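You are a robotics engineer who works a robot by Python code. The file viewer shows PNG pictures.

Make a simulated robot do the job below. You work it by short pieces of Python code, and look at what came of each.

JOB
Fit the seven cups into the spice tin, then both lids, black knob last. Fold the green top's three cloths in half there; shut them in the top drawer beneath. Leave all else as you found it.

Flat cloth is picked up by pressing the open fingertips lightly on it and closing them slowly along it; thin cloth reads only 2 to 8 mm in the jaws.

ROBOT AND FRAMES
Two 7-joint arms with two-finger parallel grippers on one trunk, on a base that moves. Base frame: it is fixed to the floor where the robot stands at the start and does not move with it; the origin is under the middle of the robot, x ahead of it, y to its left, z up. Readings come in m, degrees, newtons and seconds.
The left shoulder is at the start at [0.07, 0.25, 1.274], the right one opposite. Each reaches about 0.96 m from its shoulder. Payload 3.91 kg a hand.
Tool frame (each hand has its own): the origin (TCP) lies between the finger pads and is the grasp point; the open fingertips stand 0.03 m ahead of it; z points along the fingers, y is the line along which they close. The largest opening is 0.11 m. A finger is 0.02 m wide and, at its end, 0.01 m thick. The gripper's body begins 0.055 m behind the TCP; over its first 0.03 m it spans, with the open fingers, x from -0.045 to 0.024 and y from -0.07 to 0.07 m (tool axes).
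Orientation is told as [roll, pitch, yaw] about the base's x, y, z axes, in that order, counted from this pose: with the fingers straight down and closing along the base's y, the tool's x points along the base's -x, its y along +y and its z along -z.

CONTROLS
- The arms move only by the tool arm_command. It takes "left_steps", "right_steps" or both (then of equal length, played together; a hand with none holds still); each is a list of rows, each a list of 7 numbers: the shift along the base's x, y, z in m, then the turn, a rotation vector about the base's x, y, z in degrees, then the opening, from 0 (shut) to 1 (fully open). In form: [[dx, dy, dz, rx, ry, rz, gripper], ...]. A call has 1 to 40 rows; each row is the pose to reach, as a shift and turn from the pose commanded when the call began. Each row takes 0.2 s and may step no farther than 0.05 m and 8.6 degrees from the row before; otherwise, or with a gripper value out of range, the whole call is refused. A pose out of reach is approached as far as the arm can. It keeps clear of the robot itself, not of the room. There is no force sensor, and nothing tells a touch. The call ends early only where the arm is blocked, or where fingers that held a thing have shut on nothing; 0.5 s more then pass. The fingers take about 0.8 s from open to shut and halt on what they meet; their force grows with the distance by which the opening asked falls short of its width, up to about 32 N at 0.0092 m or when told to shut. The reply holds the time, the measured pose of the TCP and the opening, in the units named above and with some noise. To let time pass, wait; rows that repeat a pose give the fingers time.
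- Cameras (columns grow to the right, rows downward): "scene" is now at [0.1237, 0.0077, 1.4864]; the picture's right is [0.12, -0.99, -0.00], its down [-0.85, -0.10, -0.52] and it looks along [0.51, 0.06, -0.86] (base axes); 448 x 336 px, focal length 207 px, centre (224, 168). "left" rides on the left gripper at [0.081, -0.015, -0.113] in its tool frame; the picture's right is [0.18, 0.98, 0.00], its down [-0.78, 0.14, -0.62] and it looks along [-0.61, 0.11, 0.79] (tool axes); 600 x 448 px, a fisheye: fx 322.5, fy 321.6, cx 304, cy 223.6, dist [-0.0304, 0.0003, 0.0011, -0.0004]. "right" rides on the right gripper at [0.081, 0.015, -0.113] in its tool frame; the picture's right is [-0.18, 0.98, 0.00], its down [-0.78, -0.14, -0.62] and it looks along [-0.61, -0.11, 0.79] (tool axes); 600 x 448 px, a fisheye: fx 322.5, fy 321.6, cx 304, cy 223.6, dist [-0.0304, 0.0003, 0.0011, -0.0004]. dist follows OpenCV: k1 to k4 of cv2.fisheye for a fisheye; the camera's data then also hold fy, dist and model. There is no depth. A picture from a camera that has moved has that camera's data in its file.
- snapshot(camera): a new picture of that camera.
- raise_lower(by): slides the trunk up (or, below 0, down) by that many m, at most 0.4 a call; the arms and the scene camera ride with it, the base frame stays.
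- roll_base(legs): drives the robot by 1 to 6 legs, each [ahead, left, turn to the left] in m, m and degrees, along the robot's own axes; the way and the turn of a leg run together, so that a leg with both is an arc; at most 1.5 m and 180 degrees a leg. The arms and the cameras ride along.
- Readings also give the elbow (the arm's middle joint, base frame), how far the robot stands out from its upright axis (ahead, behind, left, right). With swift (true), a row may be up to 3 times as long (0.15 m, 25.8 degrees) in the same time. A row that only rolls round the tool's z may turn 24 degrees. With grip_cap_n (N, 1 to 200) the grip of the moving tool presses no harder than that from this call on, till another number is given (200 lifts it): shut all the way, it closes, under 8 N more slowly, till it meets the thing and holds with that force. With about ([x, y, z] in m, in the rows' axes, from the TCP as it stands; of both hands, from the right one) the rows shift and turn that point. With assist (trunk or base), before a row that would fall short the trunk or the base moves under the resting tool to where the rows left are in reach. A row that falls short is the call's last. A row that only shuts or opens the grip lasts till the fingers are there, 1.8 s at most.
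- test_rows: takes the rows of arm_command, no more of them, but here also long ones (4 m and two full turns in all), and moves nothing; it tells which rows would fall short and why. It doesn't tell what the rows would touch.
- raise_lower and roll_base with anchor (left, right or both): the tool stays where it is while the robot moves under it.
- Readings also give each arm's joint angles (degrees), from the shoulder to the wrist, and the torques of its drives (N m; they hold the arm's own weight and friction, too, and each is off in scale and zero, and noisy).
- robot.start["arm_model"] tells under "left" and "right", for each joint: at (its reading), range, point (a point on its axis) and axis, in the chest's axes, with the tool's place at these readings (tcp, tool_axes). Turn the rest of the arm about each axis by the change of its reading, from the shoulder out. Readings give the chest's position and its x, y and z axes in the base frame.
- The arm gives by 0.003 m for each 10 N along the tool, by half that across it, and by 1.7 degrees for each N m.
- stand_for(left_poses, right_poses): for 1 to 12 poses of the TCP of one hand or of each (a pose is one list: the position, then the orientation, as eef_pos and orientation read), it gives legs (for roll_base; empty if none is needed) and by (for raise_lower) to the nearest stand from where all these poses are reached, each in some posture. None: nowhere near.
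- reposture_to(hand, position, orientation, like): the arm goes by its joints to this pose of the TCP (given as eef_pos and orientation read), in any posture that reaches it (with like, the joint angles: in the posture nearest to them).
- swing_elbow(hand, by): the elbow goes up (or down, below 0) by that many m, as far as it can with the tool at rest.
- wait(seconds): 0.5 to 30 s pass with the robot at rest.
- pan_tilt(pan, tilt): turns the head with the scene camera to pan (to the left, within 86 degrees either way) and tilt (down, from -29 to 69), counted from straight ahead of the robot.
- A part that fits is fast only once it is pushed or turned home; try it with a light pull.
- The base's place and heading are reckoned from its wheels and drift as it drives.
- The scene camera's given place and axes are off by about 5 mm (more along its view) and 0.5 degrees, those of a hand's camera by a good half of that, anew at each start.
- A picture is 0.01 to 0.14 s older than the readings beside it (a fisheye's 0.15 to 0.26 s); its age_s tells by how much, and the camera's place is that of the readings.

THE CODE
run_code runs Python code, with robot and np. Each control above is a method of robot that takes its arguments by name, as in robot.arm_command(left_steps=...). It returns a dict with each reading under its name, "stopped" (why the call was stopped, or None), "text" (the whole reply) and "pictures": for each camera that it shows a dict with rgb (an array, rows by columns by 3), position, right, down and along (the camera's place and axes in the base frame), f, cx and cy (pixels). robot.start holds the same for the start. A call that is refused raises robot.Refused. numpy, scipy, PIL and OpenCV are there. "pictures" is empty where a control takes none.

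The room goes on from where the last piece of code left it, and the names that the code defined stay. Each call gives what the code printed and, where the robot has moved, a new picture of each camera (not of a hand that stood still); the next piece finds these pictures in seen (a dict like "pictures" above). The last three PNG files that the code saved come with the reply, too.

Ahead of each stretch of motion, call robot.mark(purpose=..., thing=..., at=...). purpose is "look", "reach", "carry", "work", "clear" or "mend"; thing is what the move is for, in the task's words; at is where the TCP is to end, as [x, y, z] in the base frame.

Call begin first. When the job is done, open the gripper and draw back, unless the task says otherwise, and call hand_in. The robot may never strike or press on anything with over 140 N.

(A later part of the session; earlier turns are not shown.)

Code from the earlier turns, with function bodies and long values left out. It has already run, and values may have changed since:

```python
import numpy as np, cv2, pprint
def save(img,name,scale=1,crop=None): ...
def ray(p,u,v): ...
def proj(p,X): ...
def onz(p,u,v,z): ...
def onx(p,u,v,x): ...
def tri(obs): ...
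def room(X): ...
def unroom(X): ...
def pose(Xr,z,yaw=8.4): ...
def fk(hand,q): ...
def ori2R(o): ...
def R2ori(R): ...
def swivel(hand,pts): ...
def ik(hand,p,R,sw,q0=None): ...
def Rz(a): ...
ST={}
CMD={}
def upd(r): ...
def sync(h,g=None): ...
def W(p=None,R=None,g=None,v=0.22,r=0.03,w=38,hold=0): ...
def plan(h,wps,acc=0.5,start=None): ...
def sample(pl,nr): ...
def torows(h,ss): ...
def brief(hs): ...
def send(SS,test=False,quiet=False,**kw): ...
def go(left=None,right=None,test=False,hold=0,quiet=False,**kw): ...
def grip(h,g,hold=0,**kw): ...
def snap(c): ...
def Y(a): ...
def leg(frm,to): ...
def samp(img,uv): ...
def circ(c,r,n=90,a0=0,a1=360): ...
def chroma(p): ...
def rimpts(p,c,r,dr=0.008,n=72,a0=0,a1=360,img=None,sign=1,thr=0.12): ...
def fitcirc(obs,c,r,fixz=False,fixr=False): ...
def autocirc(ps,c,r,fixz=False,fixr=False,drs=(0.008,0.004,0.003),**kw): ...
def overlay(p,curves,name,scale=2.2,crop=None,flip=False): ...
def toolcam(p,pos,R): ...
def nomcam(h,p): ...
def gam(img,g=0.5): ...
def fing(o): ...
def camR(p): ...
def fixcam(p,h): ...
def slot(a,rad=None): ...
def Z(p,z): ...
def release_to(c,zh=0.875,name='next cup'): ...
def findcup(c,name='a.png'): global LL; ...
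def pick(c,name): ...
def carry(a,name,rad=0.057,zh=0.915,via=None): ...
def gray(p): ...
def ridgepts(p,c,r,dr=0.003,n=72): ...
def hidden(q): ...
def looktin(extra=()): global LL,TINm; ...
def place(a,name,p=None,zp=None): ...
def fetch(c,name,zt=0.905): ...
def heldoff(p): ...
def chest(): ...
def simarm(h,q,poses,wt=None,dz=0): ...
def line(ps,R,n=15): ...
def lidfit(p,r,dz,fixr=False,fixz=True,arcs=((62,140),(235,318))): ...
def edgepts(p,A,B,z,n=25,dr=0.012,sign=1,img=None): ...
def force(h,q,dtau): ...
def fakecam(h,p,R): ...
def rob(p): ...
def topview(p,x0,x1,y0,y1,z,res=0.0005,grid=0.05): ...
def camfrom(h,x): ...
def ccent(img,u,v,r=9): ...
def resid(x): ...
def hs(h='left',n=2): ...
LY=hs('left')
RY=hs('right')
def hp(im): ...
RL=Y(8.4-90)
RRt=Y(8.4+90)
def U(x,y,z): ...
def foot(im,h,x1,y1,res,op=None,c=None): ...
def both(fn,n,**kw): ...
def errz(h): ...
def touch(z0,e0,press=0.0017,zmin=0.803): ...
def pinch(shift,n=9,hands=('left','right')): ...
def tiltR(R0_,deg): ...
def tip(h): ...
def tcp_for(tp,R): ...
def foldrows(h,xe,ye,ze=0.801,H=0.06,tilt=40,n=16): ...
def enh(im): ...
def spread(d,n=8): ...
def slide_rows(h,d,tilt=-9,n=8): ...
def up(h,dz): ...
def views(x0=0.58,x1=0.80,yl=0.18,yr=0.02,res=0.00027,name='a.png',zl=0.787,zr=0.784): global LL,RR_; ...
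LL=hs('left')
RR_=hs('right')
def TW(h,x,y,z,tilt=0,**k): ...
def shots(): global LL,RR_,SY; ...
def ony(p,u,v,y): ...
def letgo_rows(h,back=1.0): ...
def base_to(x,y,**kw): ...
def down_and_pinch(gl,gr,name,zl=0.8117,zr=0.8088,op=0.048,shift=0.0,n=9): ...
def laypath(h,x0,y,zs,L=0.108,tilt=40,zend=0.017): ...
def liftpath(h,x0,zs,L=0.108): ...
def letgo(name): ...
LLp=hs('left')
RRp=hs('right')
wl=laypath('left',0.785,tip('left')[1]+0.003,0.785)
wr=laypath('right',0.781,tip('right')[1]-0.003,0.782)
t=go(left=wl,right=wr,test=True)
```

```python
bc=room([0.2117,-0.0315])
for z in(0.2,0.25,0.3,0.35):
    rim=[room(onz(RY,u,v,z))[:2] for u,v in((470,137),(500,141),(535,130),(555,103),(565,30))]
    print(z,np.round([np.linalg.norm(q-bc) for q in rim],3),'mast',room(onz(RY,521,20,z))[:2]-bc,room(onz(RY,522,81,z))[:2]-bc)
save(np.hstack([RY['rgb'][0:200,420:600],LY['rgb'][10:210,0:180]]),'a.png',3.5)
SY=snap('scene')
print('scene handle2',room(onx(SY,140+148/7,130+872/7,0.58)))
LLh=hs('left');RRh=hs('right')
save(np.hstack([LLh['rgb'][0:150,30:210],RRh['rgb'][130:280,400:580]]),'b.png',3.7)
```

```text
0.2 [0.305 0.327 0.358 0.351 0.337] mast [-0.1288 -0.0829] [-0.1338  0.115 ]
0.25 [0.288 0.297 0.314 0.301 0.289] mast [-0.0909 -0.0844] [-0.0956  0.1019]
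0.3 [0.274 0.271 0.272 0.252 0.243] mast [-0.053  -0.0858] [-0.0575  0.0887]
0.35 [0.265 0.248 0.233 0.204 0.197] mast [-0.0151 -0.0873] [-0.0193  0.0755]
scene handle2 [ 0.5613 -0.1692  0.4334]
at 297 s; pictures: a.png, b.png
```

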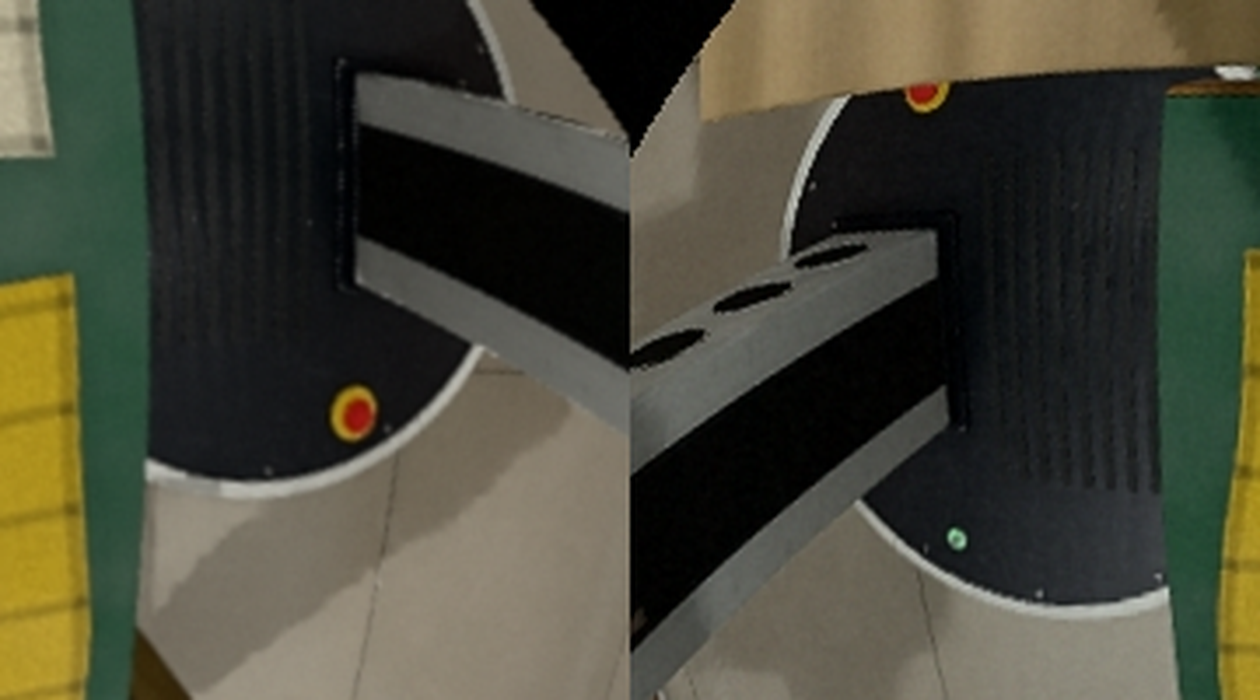

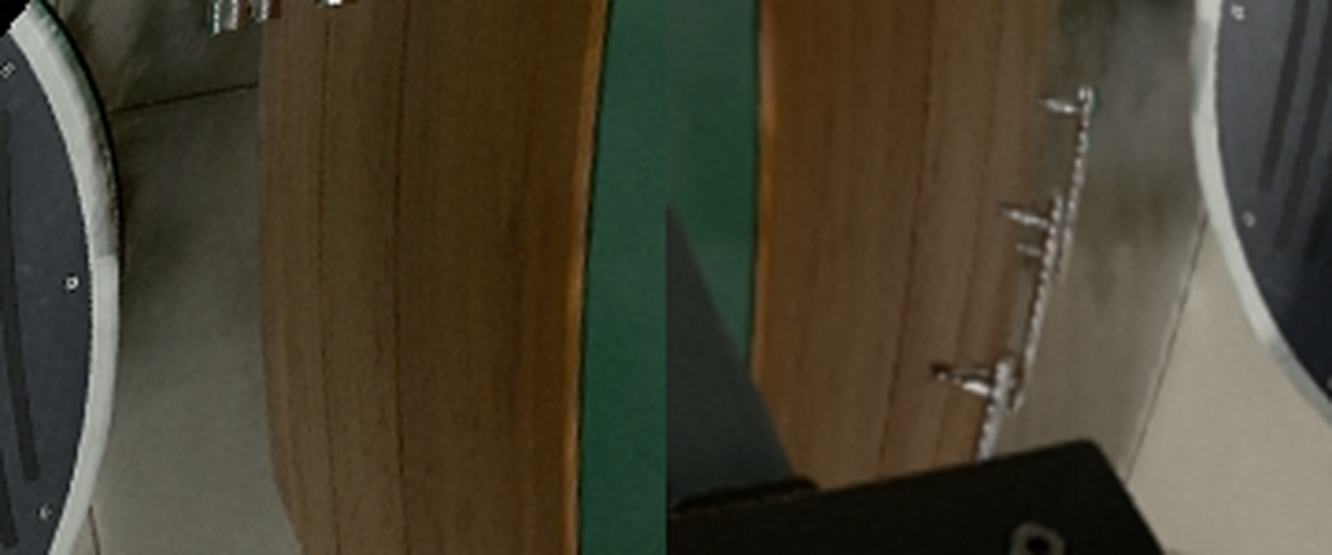

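```python
robot.mark(purpose='reach',thing='top drawer handle',at=U(0.485,-0.262,0.725).tolist())
base_to(0.04,-0.45)
RH=tiltR(RL,55);ax=room(RH[:,2]);print(ax)
bar=np.array([0.550,-0.262,0.673])
pre=bar-ax*0.085
wl=[W(U(*pre),RH,g=0.05)]
full=wl+[W(U(*(bar-ax*0.012))),W(U(*(bar-ax*0.012-[0.35,0,0])))]
o=simarm('left',ST['left_joint angles'],[(a,b) for a,b,_ in sample(plan('left',full),40)])
for i in(8,15,22,30,39): print(np.round(o[i][0]),o[i][1],round(o[i][2]),round(o[i][3],4))
t=go(left=full,test=True)
go(left=wl,hold=2)
LD1=hs('left');SY=snap('scene')
save(gam(LD1['rgb'],0.7),'a.png',2.2)
```

```text
base [ 0.0344 -0.4478] 8.2 None
[ 0.8192  0.     -0.5736]
[ 35.  39. -95. 119. -16. -82.   7.] [0.2963 0.0332 1.0072] 68 0.0
[ 33.  41. -97. 102. -29. -66.  19.] [0.2772 0.0481 1.0078] 83 0.0
[  27.   41. -100.  101.  -36.  -70.   23.] [0.2501 0.0466 0.9909] 79 0.0
[  16.   42. -105.  107.  -49.  -81.   27.] [0.1896 0.0552 0.975 ] 42 0.0
[   7.   41. -110.  107.  -58.  -90.   30.] [0.1398 0.049  0.9606] -35 0.0
test 17 rows: every row is in reach
left pos [0.5134, -0.1897, 0.7219] err [-0.1 -0.7  0.1] ori [55.0, -0.1, -81.7] open 0.0493 
   q [31.5, 42.9, -97.0, 106.4, -30.5, -69.0, 17.9] elbow(room) [0.2664 0.0578 1.0099] tq [11.73, 7.91, 4.48, 6.76, -0.91, -0.18, -0.29]
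t 301.9 chest [0.1055, -0.4388, 1.272] stopped None
at 302 s; pictures: scene, right, left, a.png
```

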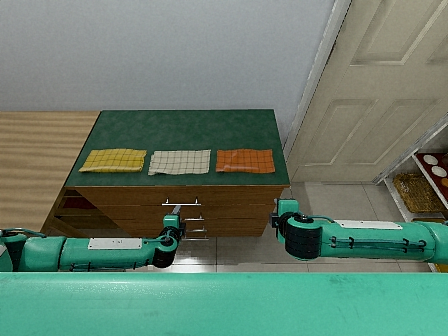

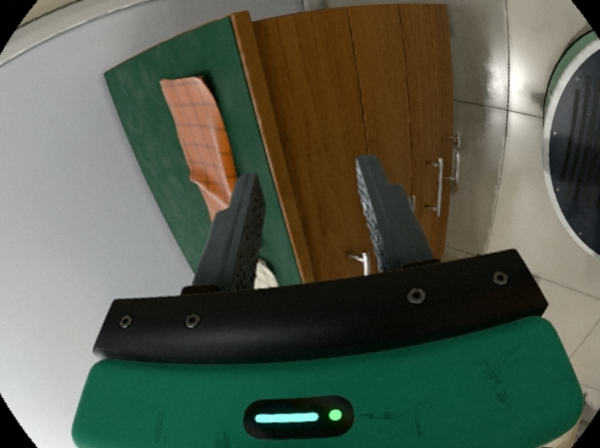

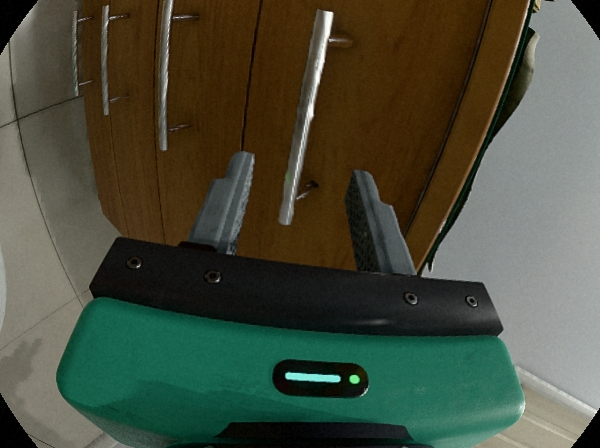

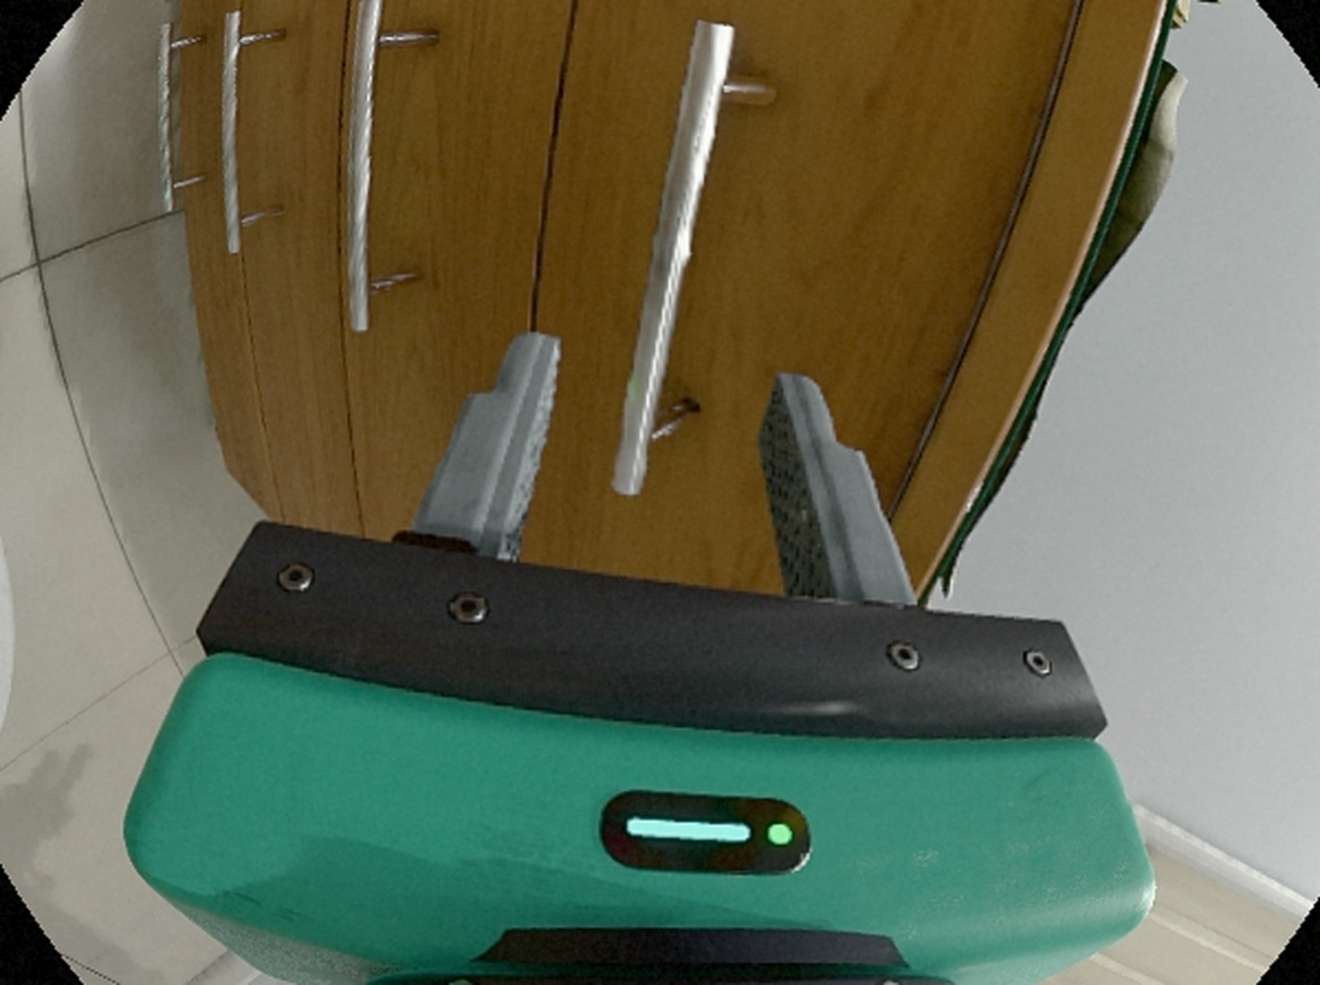

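```python
RD1=hs('right')
save(gam(RD1['rgb'][225:295,325:405],0.7),'a.png',10)
save(gam(LD1['rgb'][0:290,400:580],0.6),'b.png',4)
def onxr(p,u,v,x):
    d=room(ray(p,u,v));o=room(p['position']);return o+d*(x-o[0])/d[0]
for x in(0.545,0.55,0.555): print(x,onxr(LD1,714/2.2,25/2.2,x),onxr(LD1,626/2.2,489/2.2,x))
X,e=tri([(LD1,626/2.2,489/2.2),(RD1,365,254)]);print('end',room(X),e)
X,e=tri([(LD1,692/2.2,406/2.2),(RD1,349,254)]);print('post foot',room(X),e)
print('front plane pts',[onxr(LD1,u/2.2,v/2.2,0.588) for u,v in((770,95),(692,406),(550,190),(1030,180),(1095,190),(1125,190))])
for u,v in((1185,80),(1176,140),(1140,235),(1035,430)): print('cloth',onxr(LD1,u/2.2,v/2.2,0.645),onxr(LD1,u/2.2,v/2.2,0.655))
print('mat edge',onxr(LD1,1128/2.2,180/2.2,0.585))
```

```text
0.545 [ 0.545  -0.1774  0.6735] [ 0.545  -0.3325  0.6753]
0.55 [ 0.55   -0.1774  0.6704] [ 0.55   -0.3371  0.6722]
0.555 [ 0.555  -0.1773  0.6674] [ 0.555  -0.3417  0.6692]
end [ 0.5529 -0.3407  0.6692] [array([-1.5,  0.2]), array([-0.7,  0.3])]
post foot [ 0.5891 -0.3204  0.667 ] [array([-4.2,  0.4]), array([-1.9,  1.1])]
front plane pts [array([ 0.588 , -0.1964,  0.6728]), array([ 0.588 , -0.3173,  0.6714]), array([ 0.588 , -0.2545,  0.5876]), array([ 0.588 , -0.1941,  0.7577]), array([ 0.588 , -0.1885,  0.7762]), array([ 0.588 , -0.1844,  0.7843])]
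cloth [ 0.645  -0.1366  0.7948] [ 0.655  -0.135   0.7955]
cloth [ 0.645  -0.1594  0.7981] [ 0.655  -0.1587  0.7989]
cloth [ 0.645  -0.1983  0.7975] [ 0.655  -0.199   0.7983]
cloth [ 0.645  -0.287   0.7914] [ 0.655 -0.291  0.792]
mat edge [ 0.585  -0.1813  0.784 ]
at 302 s; pictures: a.png, b.png
```

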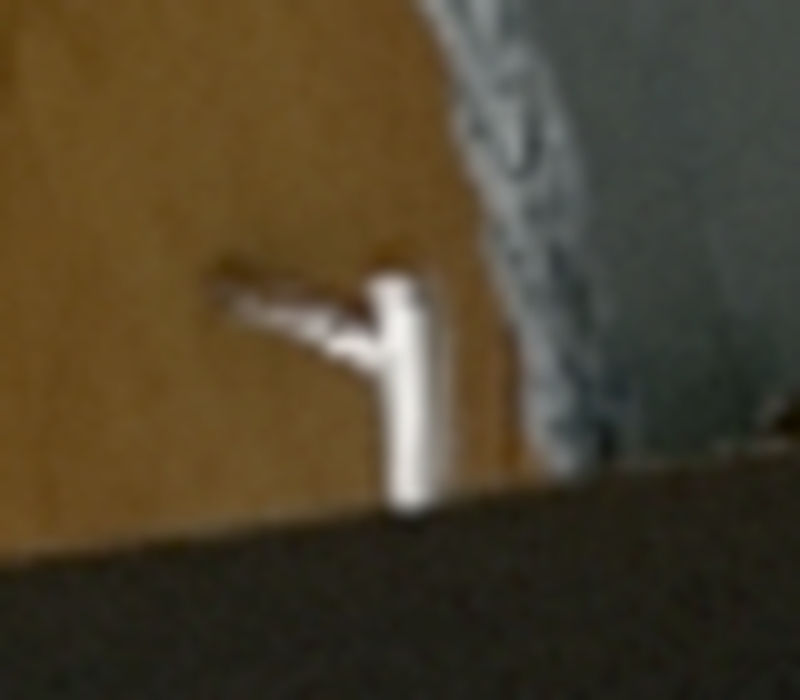

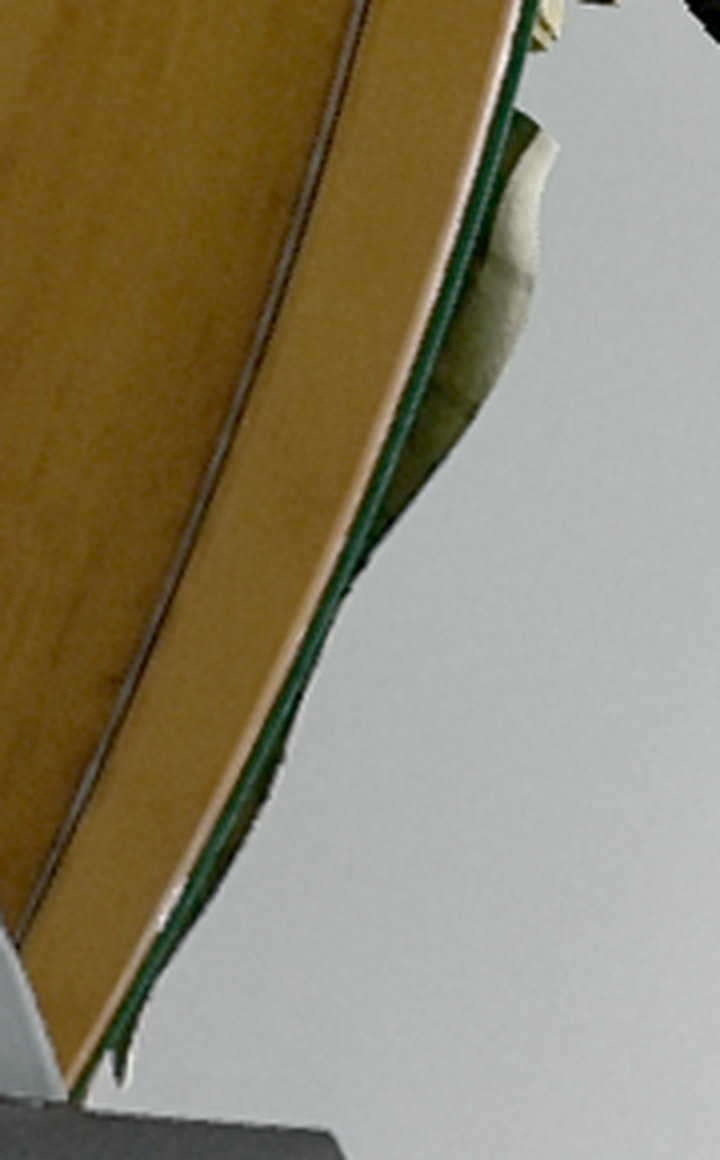

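```python
bar=np.array([0.552,-0.259,0.6702]);gp=bar-ax*0.014
robot.mark(purpose='reach',thing='top drawer handle',at=U(*gp).tolist())
go(left=[W(U(*(gp-ax*0.03)),g=0.038,v=0.12,r=0.01),W(U(*gp),g=0.036,v=0.07)],quiet=True)
grip('left',0.0,hold=1,grip_cap_n=200)
assert 0.006<ST['left_opening']<0.018
robot.mark(purpose='work',thing='pull the top drawer open',at=U(*(gp-[0.24,0,0])).tolist())
go(left=[W(U(*(gp-[0.03,0,0])),v=0.05,r=0),W(U(*(gp-[0.24,0,0])),v=0.13)])
```

```text
left pos [0.5728, -0.1782, 0.6791] err [ 0.2 -0.9  0.9] ori [55.0, -0.3, -81.5] open 0.0116 
   q [33.8, 38.0, -95.8, 92.9, -29.0, -60.4, 20.8] elbow(room) [0.2885 0.0302 0.999 ] tq [11.1, 7.17, 3.6, 5.77, -0.61, 0.09, -0.34]
t 304.0 chest [0.1057, -0.4388, 1.2725] stopped None
left pos [0.3368, -0.2147, 0.6781] err [ 1.7 -2.4 -0.1] ori [55.1, -0.4, -81.6] open 0.0118 
   q [16.3, 42.4, -105.4, 107.0, -49.1, -80.9, 27.7] elbow(room) [0.1892 0.056  0.975 ] tq [2.87, 11.55, -0.86, 6.98, -0.32, -0.7, -0.45]
t 306.8 chest [0.1052, -0.4392, 1.2723] stopped None
at 307 s; pictures: scene, left
```

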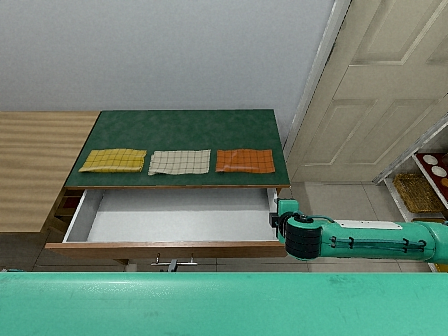

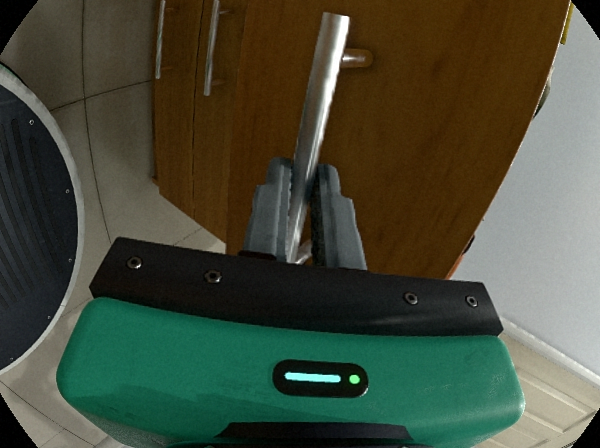

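```python
robot.mark(purpose='work',thing='pull the top drawer open',at=U(*(gp-[0.32,0,0])).tolist())
for d in(0.27,0.295,0.32,0.34):
    go(left=[W(U(*(gp-[d,0.0018*d/0.24,0])),v=0.06)],quiet=True)
    e=room(np.array(ST['left_eef_pos'])-CMD['left']['p']);print(d,e*1000,ST['left_opening'],ST['left_joint torques'])
    if e[0]>0.004 or ST['stopped']: break
brief(['left'])
SY=snap('scene');save(SY['rgb'],'a.png',4.5,(20,130,320,290))
```

```text
0.27 [ 1.9594 -0.6889 -0.3301] 0.0116 [0.84, 8.36, -0.7, 8.04, -0.68, -0.07, -0.44]
0.295 [ 2.4639 -0.7254 -0.3301] 0.0116 [-1.24, 8.89, -2.25, 7.82, -0.29, 0.05, -0.43]
0.32 [ 2.884  -0.6484 -0.4301] 0.0116 [-1.1, 8.81, -3.39, 8.97, -0.81, -0.53, -0.49]
0.34 [ 1.8948 -0.937  -0.8301] 0.0116 [-2.46, 9.21, -2.33, 8.74, -1.01, -0.58, -0.45]
left pos [0.2386, -0.2301, 0.6774] err [ 2.  -0.7 -0.8] ori [55.1, -0.3, -81.5] open 0.0116 
   q [7.3, 41.3, -109.0, 106.4, -57.7, -88.3, 30.2] elbow(room) [0.1418 0.0498 0.9621] tq [-2.46, 9.21, -2.33, 8.74, -1.01, -0.58, -0.45]
t 310.4 chest [0.1046, -0.4389, 1.2722] stopped None
at 310 s; pictures: scene, left, a.png
```

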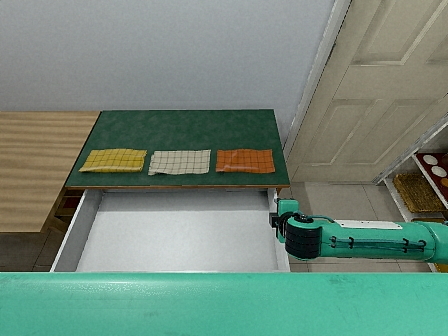

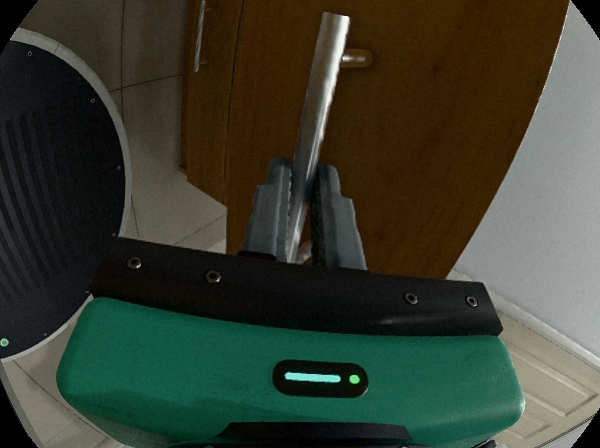

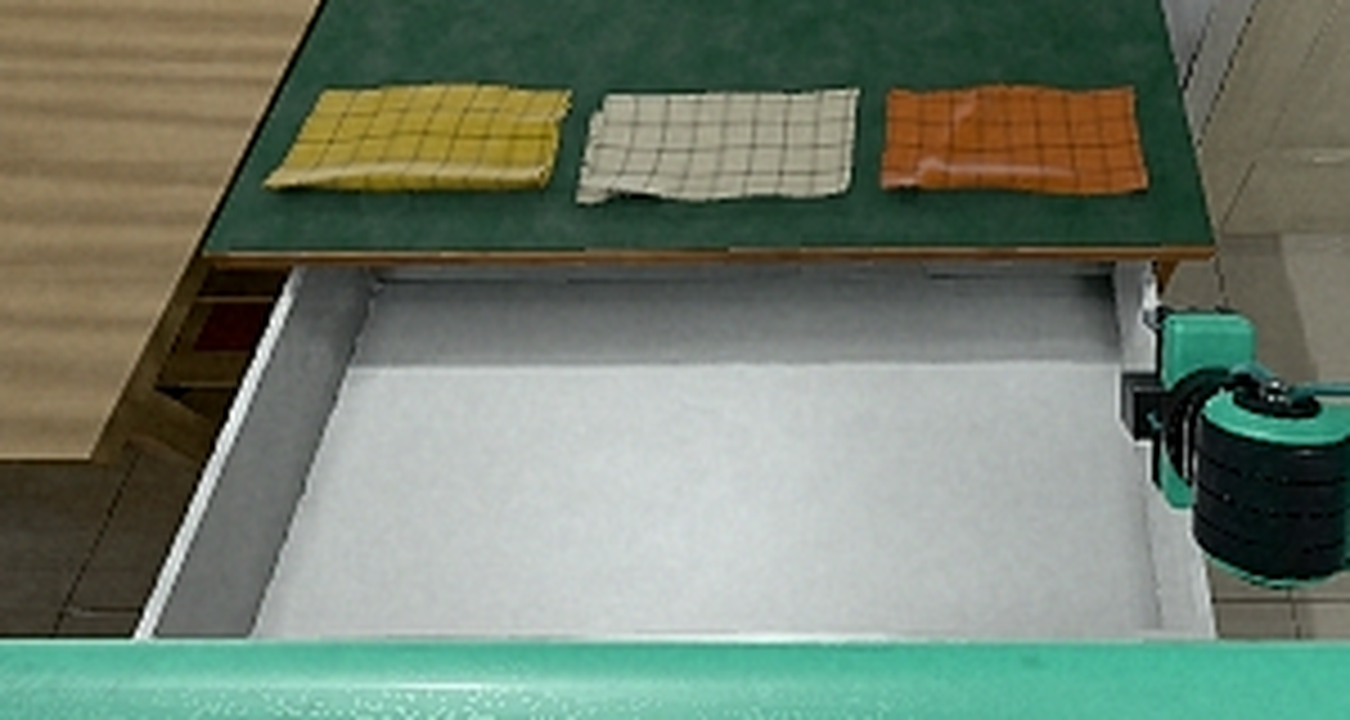

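```python
RD2=hs('right');save(gam(RD2['rgb'],0.8),'a.png',2.2)
def sp(u,v): return 20+u/4.5,130+v/4.5
print('mat corners',room(onz(SY,*sp(203,252),0.783)),room(onz(SY,*sp(1214,248),0.783)))
for z in(0.595,0.605,0.615): print('floor',z,[np.round(room(onz(SY,*sp(*q),z))[:2],3) for q in((378,283),(255,635),(1112,278),(1160,630),(700,637))])
for z in(0.72,0.735,0.75): print('side top',z,[np.round(room(onz(SY,*sp(*q),z))[:2],3) for q in((305,268),(152,637),(1150,262),(1205,632))])
print(room(ST['right_eef_pos']),ST['right_orientation'])
```

```text
mat corners [0.5728 0.172  0.783 ] [ 0.5744 -0.7095  0.783 ]
floor 0.595 [array([0.643, 0.132]), array([0.299, 0.126]), array([ 0.646, -0.661]), array([ 0.3  , -0.661]), array([ 0.296, -0.261])]
floor 0.605 [array([0.637, 0.125]), array([0.297, 0.119]), array([ 0.641, -0.659]), array([ 0.299, -0.658]), array([ 0.294, -0.263])]
floor 0.615 [array([0.632, 0.119]), array([0.296, 0.113]), array([ 0.636, -0.656]), array([ 0.297, -0.656]), array([ 0.293, -0.265])]
side top 0.72 [array([0.592, 0.124]), array([0.279, 0.122]), array([ 0.596, -0.67 ]), array([ 0.28 , -0.665])]
side top 0.735 [array([0.583, 0.113]), array([0.276, 0.11 ]), array([ 0.587, -0.665]), array([ 0.278, -0.661])]
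side top 0.75 [array([0.575, 0.102]), array([0.274, 0.099]), array([ 0.579, -0.661]), array([ 0.275, -0.656])]
[ 0.4229 -0.6142  0.8926] [-40.0, 0.0, 98.3]
at 310 s; pictures: a.png
```

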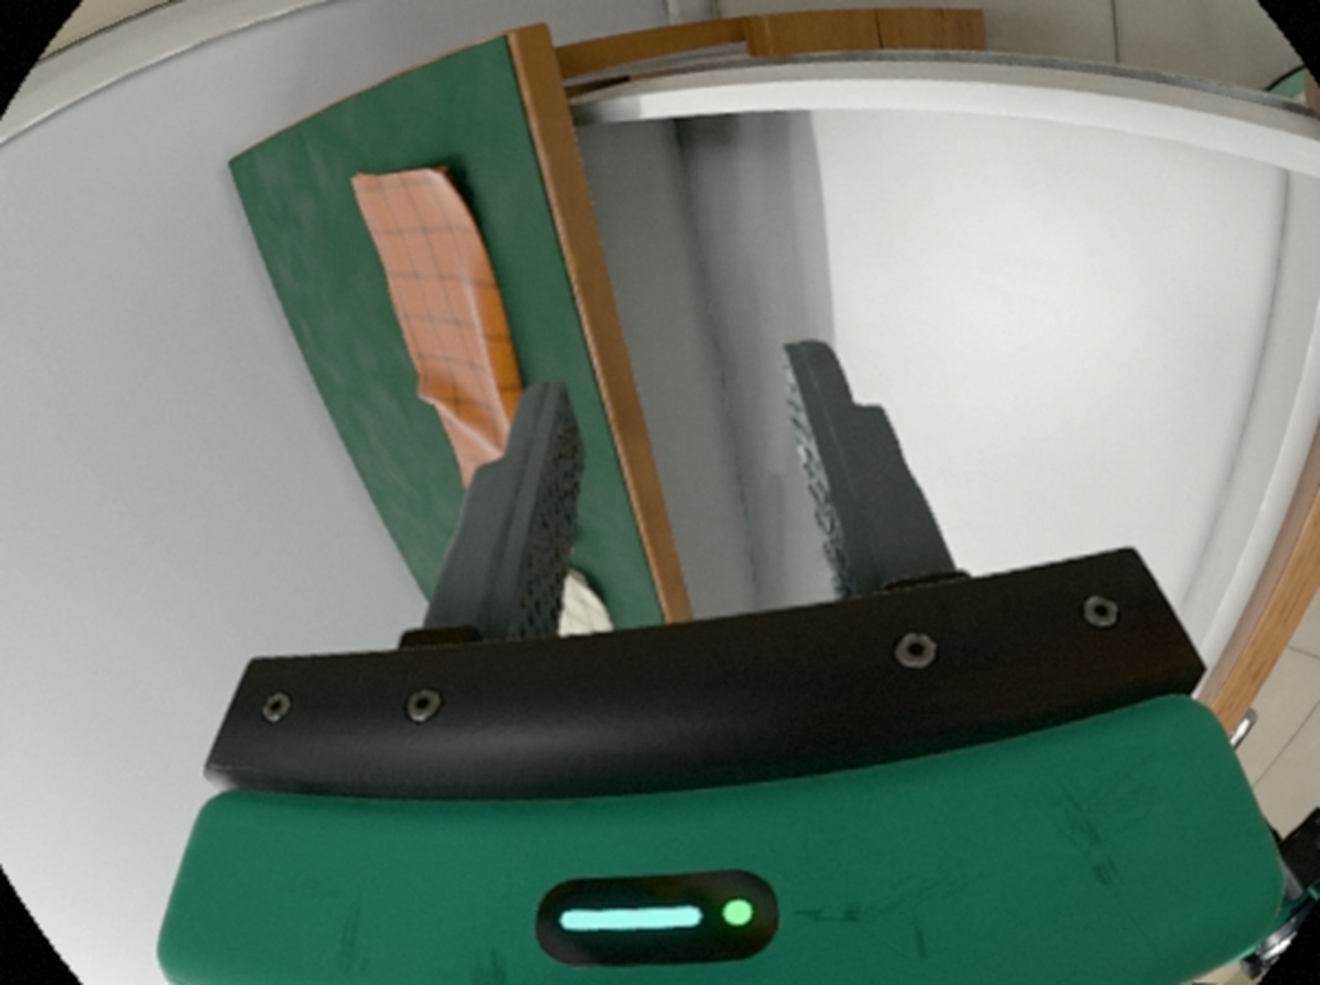

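```python
SYd=SY
for z in(0.60,0.61,0.62): print(z,'shadow',room(onz(SYd,*sp(1000,364),z))[0]+0.012,room(onz(RD2,825/2.2,250/2.2,z))[0],'back',room(onz(RD2,690/2.2,200/2.2,z))[0],'front',room(onz(RD2,1278/2.2,250/2.2,z))[0])
for z in(0.715,0.725,0.735): print(z,'side inner',room(onz(RD2,900/2.2,113/2.2,z)),'outer',room(onz(RD2,900/2.2,80/2.2,z)),'front wall top',room(onz(RD2,1290/2.2,400/2.2,z)))
sync('left');p0=room(CMD['left']['p'])
robot.mark(purpose='clear',thing='top drawer handle',at=U(*(p0-ax*0.04)).tolist())
grip('left',0.04,quiet=True)
wl=[W(U(*(p0-ax*0.045)),v=0.1,r=0.015),W(U(p0[0]-0.02,p0[1]-0.01,0.86),tiltR(RL,40),r=0.06),W(U(0.45,-0.36,0.90),tiltR(RL,15),r=0.08),W(U(0.655,-0.437,0.875),RL,g=0.036)]
wr=[W(U(0.65,-0.625,0.872),RRt,g=0.036)]
t=go(left=wl,right=wr,test=True);assert 'every row' in t['text']
o=simarm('left',ST['left_joint angles'],[(a,b) for a,b,_ in sample(plan('left',wl),30)]);print(min(x[1][2] for x in o),o[-1])
robot.mark(purpose='reach',thing='fold of the orange cloth',at=U(0.655,-0.437,0.875).tolist())
go(left=wl,right=wr,hold=2)
views(0.56,0.80,-0.38,-0.54,0.00027,zl=0.790,zr=0.787)
```

```text
0.6 shadow 0.5573586124132228 0.5582715118936188 back 0.6598537060955989 front 0.2913503427202171
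0.61 shadow 0.5530723706234623 0.5525084826887503 back 0.651318547114301 front 0.2928714652984231
0.62 shadow 0.5487861288337019 0.546745453483882 back 0.6427833881330032 front 0.29439258787662903
0.715 side inner [ 0.4526 -0.6517  0.715 ] outer [ 0.4513 -0.6648  0.715 ] front wall top [ 0.2914 -0.5727  0.715 ]
0.725 side inner [ 0.4484 -0.6533  0.725 ] outer [ 0.4471 -0.6659  0.725 ] front wall top [ 0.2937 -0.5775  0.725 ]
0.735 side inner [ 0.4442 -0.655   0.735 ] outer [ 0.443  -0.6671  0.735 ] front wall top [ 0.2959 -0.5822  0.735 ]
test 19 rows: left hand would fall short: row 7, 8, 9, 10, 11, 12 (row 7: joint 4 at its end (1 is at the shoulder); short by 0.015 m and 2.0 degrees; another posture of the arm reaches the last pose; with assist the robot looks for a place from which the rows are in reach)
Traceback (most recent call last):
  File "code90", line 10, in <module>
    t=go(left=wl,right=wr,test=True);assert 'every row' in t['text']
                                            ^^^^^^^^^^^^^^^^^^^^^^^^
AssertionError
at 311 s; pictures: scene, left
```

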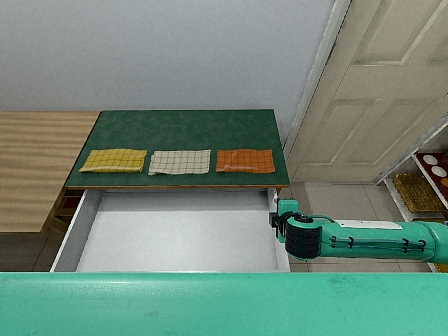

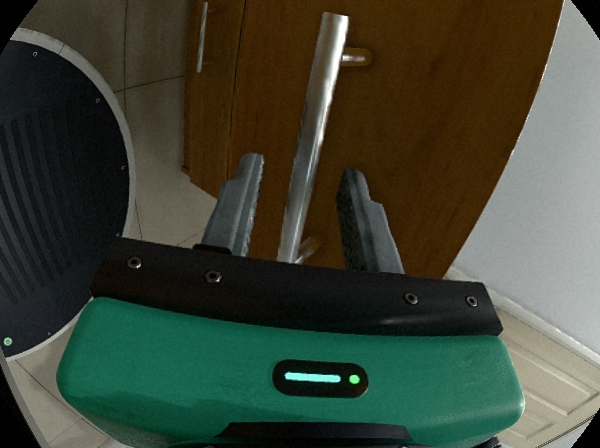

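```python
import inspect
print({k:v for k,v in ST.items() if k not in ('pictures','text')})
s=snap('scene'); save(s['rgb'],'sc.png') if False else None
```

```text
{'stopped': None, 'clock': 311.1, 'left_eef_pos': [0.2361, -0.2304, 0.6791], 'left_orientation': [55.0, 0.1, -81.5], 'left_opening': 0.0396, 'left_joint angles': [7.1, 41.3, -109.0, 106.6, -57.7, -88.8, 29.6], 'left_joint torques': [0.11, 8.98, -0.93, 7.78, -0.8, -0.21, -0.27], 'left_elbow': [0.1309, 0.0701, 0.961], 'right_eef_pos': [0.5084, -0.5458, 0.8923], 'right_orientation': [-40.0, 0.0, 98.3], 'right_opening': 0.046, 'right_joint angles': [37.1, 48.0, -87.5, 137.9, -1.1, -89.8, -1.7], 'right_joint torques': [11.16, 6.07, 4.65, 8.14, -0.59, -0.06, -0.18], 'right_elbow': [0.4181, -0.9332, 1.048], 'trunk travel left (down, up)': [-0.708, 0.232], 'robot x, y, heading': [0.0995, -0.438, 8.2], 'stands out': [0.43, 0.29, 0.58, 0.6], 'chest position': [0.1044, -0.439, 1.2723], 'chest axes': [[0.9895, 0.1443, -0.0017], [-0.1443, 0.9895, 0.0], [0.0017, 0.0002, 1.0]], 'head pan, tilt': [-0.1, 55.0], 'arm_model': {'left': {'at': [33.43, 30.51, -57.95, 105.63, 43.91, -97.3, 58.06], 'range': [[-66.0, 170.0], [-23.0, 147.0], [-147.0, 147.0], [2.0, 144.0], [-164.0, 164.0], [-115.0, 115.0], [-172.0, 172.0]], 'point': [[0.0663, 0.1751, 0.0004], [0.0663, 0.2507, 0.0004], [0.1235, 0.3116, -0.0858], [0.2706, 0.4391, -0.2881], [0.3458, 0.3455, -0.2867], [0.4783, 0.1341, -0.2536], [0.4788, 0.1342, -0.3086]], 'axis': [[0.0, -1.0, 0.0006], [0.833, 0.0003, 0.5533], [-0.4767, -0.5073, 0.7179], [-0.5569, -0.4576, -0.6931], [-0.5266, 0.8399, -0.1314], [-0.8467, -0.532, -0.0079], [-0.009, -0.0006, 1.0]], 'slides': [False, False, False, False, False, False, False], 'tcp': [0.48, 0.1343, -0.4436], 'tool_axes': [[-1.0, -0.0036, -0.009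], [-0.0036, 1.0, 0.0006], [0.009, 0.0006, -1.0]]}, 'right': {'at': [7.15, 40.06, -20.62, 105.03, 40.14, -95.26, 25.17], 'range': [[-66.0, 170.0], [-23.0, 147.0], [-147.0, 147.0], [2.0, 144.0], [-164.0, 164.0], [-115.0, 115.0], [-172.0, 172.0]], 'point': [[0.0663, -0.1737, 0.0006], [0.0663, -0.2493, 0.0007], [0.078, -0.3265, -0.0904], [0.1244, -0.5015, -0.3049], [0.2378, -0.462, -0.309], [0.464, -0.3545, -0.2852], [0.4642, -0.3545, -0.3402]], 'axis': [[0.0, -1.0, 0.0006], [-0.9919, -0.0001, -0.1273], [0.0974, -0.6441, -0.7587], [0.2725, -0.716, 0.6427], [0.8992, 0.4272, 0.0946], [0.429, -0.9033, 0.0012], [0.0031, 0.0001, -1.0]], 'slides': [False, False, False, False, False, False, False], 'tcp': [0.4646, -0.3545, -0.4752], 'tool_axes': [[-1.0, -0.0042, -0.0031], [-0.0042, 1.0, 0.0001], [0.0031, 0.0001, -1.0]]}}, "left joints allow a turn about the tool's z of": [220.0, -150.0], "right joints allow a turn about the tool's z of": [260.0, -220.0]}
at 311 s; pictures: none, as the robot has not moved
```

```python
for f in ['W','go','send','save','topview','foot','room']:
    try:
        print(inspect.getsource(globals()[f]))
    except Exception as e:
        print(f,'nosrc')
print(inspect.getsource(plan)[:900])
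SY=snap('scene'); save(SY['rgb'],'b.png',2.5)
```

```text
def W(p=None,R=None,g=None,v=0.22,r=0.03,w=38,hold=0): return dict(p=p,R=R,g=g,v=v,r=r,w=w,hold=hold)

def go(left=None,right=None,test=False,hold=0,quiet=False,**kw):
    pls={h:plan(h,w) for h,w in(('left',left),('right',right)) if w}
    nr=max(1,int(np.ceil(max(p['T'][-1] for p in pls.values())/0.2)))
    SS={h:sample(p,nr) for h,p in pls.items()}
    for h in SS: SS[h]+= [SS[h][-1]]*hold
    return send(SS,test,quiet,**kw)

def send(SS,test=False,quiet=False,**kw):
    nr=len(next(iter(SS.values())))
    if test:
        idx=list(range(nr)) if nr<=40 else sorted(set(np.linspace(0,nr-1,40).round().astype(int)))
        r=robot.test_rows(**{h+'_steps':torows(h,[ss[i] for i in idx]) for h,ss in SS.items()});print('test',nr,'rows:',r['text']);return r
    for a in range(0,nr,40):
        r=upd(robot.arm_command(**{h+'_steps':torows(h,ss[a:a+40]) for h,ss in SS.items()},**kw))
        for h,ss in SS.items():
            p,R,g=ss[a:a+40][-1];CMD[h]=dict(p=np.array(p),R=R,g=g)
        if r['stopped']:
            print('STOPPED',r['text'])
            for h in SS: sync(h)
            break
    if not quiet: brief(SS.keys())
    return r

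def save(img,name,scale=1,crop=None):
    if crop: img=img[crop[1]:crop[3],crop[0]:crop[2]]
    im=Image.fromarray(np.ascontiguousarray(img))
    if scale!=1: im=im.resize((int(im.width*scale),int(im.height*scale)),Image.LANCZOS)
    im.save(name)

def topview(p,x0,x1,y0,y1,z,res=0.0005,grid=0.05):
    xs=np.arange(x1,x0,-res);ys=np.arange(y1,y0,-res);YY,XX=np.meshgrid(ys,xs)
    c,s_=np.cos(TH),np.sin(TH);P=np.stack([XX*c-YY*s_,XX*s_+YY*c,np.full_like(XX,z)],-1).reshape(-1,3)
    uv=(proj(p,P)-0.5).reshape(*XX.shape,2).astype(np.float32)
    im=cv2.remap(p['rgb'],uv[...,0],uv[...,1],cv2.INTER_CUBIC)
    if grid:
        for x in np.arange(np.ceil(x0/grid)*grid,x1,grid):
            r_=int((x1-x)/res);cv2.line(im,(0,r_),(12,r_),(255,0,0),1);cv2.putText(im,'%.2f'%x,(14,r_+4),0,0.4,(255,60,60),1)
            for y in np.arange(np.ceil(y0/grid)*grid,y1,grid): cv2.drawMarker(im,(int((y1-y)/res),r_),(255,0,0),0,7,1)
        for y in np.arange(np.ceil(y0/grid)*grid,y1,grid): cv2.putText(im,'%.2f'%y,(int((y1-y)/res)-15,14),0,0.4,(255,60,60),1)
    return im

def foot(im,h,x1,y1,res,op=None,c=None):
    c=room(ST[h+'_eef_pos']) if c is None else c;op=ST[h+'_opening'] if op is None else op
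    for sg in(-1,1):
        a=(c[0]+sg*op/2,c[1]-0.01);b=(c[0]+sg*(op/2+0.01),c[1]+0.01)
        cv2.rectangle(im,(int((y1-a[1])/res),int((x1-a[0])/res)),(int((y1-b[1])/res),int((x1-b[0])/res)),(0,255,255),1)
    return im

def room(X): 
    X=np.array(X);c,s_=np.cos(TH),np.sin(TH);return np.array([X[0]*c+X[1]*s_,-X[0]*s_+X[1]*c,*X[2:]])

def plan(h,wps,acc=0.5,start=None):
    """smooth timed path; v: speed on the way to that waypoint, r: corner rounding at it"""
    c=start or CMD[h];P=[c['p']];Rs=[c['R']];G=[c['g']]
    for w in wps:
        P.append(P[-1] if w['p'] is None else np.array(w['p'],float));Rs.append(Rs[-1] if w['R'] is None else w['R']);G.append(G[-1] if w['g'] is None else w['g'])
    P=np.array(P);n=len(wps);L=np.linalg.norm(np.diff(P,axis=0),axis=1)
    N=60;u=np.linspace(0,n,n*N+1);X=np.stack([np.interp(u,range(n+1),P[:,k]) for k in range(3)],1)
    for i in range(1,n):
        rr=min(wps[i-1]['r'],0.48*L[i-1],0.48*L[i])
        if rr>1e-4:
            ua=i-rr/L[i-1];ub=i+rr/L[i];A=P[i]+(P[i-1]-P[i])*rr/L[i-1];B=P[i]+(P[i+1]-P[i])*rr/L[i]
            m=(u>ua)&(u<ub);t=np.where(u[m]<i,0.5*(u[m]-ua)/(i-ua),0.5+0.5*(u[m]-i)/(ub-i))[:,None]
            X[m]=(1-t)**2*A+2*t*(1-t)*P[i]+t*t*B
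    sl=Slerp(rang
at 311 s; pictures: b.png
```

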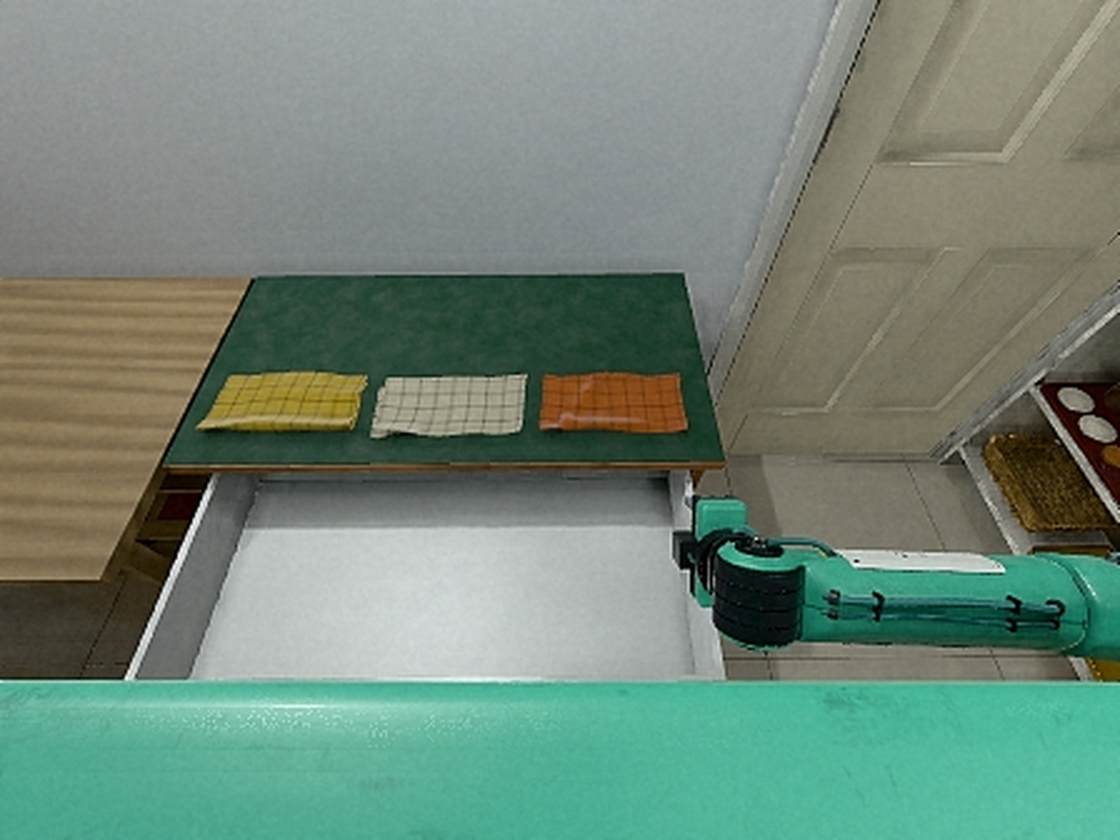

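```python
sync('left');sync('right')
p0=room(CMD['left']['p']);print(p0,CMD['left']['g'])
CMD['left']['g']=0.04;CMD['right']['g']=0.046
pa=p0-0.045*ax
wl=[W(U(*pa),RH,g=0.04,v=0.15,r=0.015),W(U(0.165,-0.275,0.835),tiltR(RL,55),v=0.2,r=0.03),W(U(0.34,-0.33,0.845),tiltR(RL,48),v=0.24,r=0.05),W(U(0.56,-0.42,0.885),tiltR(RL,10),g=0.036,v=0.24,r=0.05),W(U(0.655,-0.437,0.875),RL,g=0.036,v=0.18)]
wr=[W(U(0.56,-0.622,0.89),tiltR(RRt,12),g=0.04,v=0.15,r=0.04),W(U(0.65,-0.625,0.872),RRt,g=0.036)]
t=go(left=wl,right=wr,test=True)
pl=plan('left',wl);S=sample(pl,20)
o=simarm('left',ST['left_joint angles'],[(p,R) for p,R,g in S])
for (p,R,g),(q,e,sw,er) in zip(S,o):
    low=min((p+R@np.array(v))[2] for v in [(0,0.03,0.03),(0,-0.03,0.03),(0,0.07,-0.055),(0,-0.07,-0.055)])
    print(room(p).round(3),round(low,3),q.round(0),e.round(2),round(er,4))
```

```text
[ 0.1999 -0.2624  0.6791] 0.04
test 17 rows: every row is in reach
[ 0.185 -0.262  0.69 ] 0.648 [   6.   42. -110.  108.  -59.  -90.   29.] [0.13 0.05 0.96] 0.0
[ 0.166 -0.263  0.707] 0.665 [   5.   42. -111.  111.  -61.  -93.   28.] [0.13 0.06 0.96] 0.0
[ 0.164 -0.266  0.738] 0.696 [   4.   44. -111.  116.  -62.  -95.   24.] [0.12 0.06 0.97] 0.0
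[ 0.164 -0.269  0.772] 0.73 [   4.   45. -112.  122.  -63.  -98.   20.] [0.12 0.07 0.98] 0.0
[ 0.165 -0.272  0.806] 0.764 [   4.   46. -113.  127.  -64. -100.   16.] [0.12 0.07 0.98] 0.0
[ 0.18  -0.28   0.834] 0.792 [   6.   46. -112.  132.  -63. -101.   12.] [0.13 0.07 0.98] 0.0
[ 0.218 -0.292  0.838] 0.796 [   9.   45. -108.  135.  -55. -100.    8.] [0.15 0.07 0.98] 0.0
[ 0.257 -0.304  0.84 ] 0.798 [  13.   43. -104.  135.  -47.  -98.    6.] [0.17 0.06 0.98] 0.0
[ 0.296 -0.316  0.842] 0.8 [ 17.  42. -99. 135. -39. -97.   3.] [0.2  0.05 0.97] 0.0
[ 0.335 -0.329  0.846] 0.803 [ 21.  40. -95. 134. -31. -96.   1.] [0.22 0.04 0.97] 0.0
[ 0.372 -0.343  0.851] 0.809 [ 25.  37. -89. 133. -17. -95.  -3.] [0.25 0.03 0.97] 0.0
[ 0.41  -0.359  0.858] 0.816 [ 29.  34. -83. 130.  -3. -96.  -6.] [0.28 0.01 0.98] 0.0
[ 0.447 -0.374  0.864] 0.824 [ 33.  31. -77. 126.  10. -96. -10.] [ 0.3  -0.01  0.98] 0.0
[ 0.484 -0.389  0.871] 0.832 [ 37.  28. -72. 119.  21. -97. -14.] [ 0.33 -0.03  0.99] 0.0
[ 0.521 -0.404  0.878] 0.841 [ 41.  24. -69. 112.  31. -98. -18.] [ 0.36 -0.06  0.99] 0.0
[ 0.558 -0.417  0.882] 0.847 [ 44.  20. -66. 103.  39. -98. -23.] [ 0.38 -0.08  1.  ] 0.0
[ 0.587 -0.425  0.882] 0.848 [ 46.  17. -64.  95.  43. -98. -26.] [ 0.39 -0.1   1.01] 0.0
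[ 0.617 -0.43   0.879] 0.847 [ 49.  14. -63.  87.  46. -97. -30.] [ 0.41 -0.12  1.02] 0.0
[ 0.643 -0.435  0.876] 0.846 [ 51.  11. -63.  80.  48. -97. -34.] [ 0.42 -0.14  1.03] 0.0
[ 0.655 -0.437  0.875] 0.845 [ 52.  10. -62.  76.  49. -97. -36.] [ 0.43 -0.15  1.04] 0.0
at 311 s; pictures: scene
```

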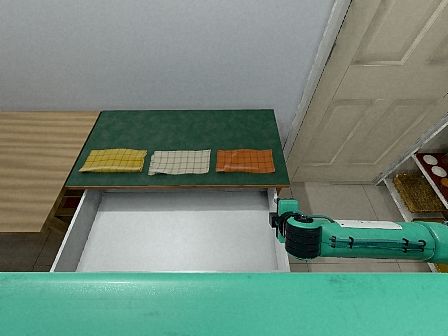

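```python
robot.mark(purpose='reach',thing='folded orange cloth',at=U(0.655,-0.437,0.875).tolist())
go(left=wl,right=wr,hold=1)
LL=hs('left');RR_=hs('right')
A=foot(topview(LL,0.58,0.80,-0.54,-0.38,0.787,0.00027,0.02),'left',0.80,-0.38,0.00027)
B=foot(topview(RR_,0.58,0.80,-0.69,-0.53,0.784,0.00027,0.02),'right',0.80,-0.53,0.00027)
save(gam(np.hstack([A,B]),0.7),'a.png')
print(ST['left_joint angles'],ST['right_joint angles'],room(ST['left_elbow']),room(ST['right_elbow']))
```

```text
left pos [0.7129, -0.3357, 0.8742] err [ 1.1  0.9 -0.8] ori [0.3, 0.1, -81.4] open 0.0366 
   q [50.3, 9.8, -59.9, 77.3, 46.3, -98.2, -36.5] elbow(room) [ 0.4197 -0.1488  1.027 ] tq [22.72, -1.28, 6.39, 6.67, -0.15, 0.18, -0.32]
right pos [0.7342, -0.524, 0.8716] err [-0.1 -0.7 -0.4] ori [-0.1, -0.3, 98.3] open 0.037 
   q [57.3, 33.1, -72.6, 88.1, 63.0, -86.9, -38.7] elbow(room) [ 0.4004 -0.9033  1.0909] tq [22.09, 2.79, 8.67, 5.54, 0.07, -0.01, -0.15]
t 315.6 chest [0.1079, -0.4392, 1.2723] stopped None
[50.3, 9.8, -59.9, 77.3, 46.3, -98.2, -36.5] [57.3, 33.1, -72.6, 88.1, 63.0, -86.9, -38.7] [ 0.4197 -0.1488  1.027 ] [ 0.4004 -0.9033  1.0909]
at 316 s; pictures: scene, right, left, a.png
```

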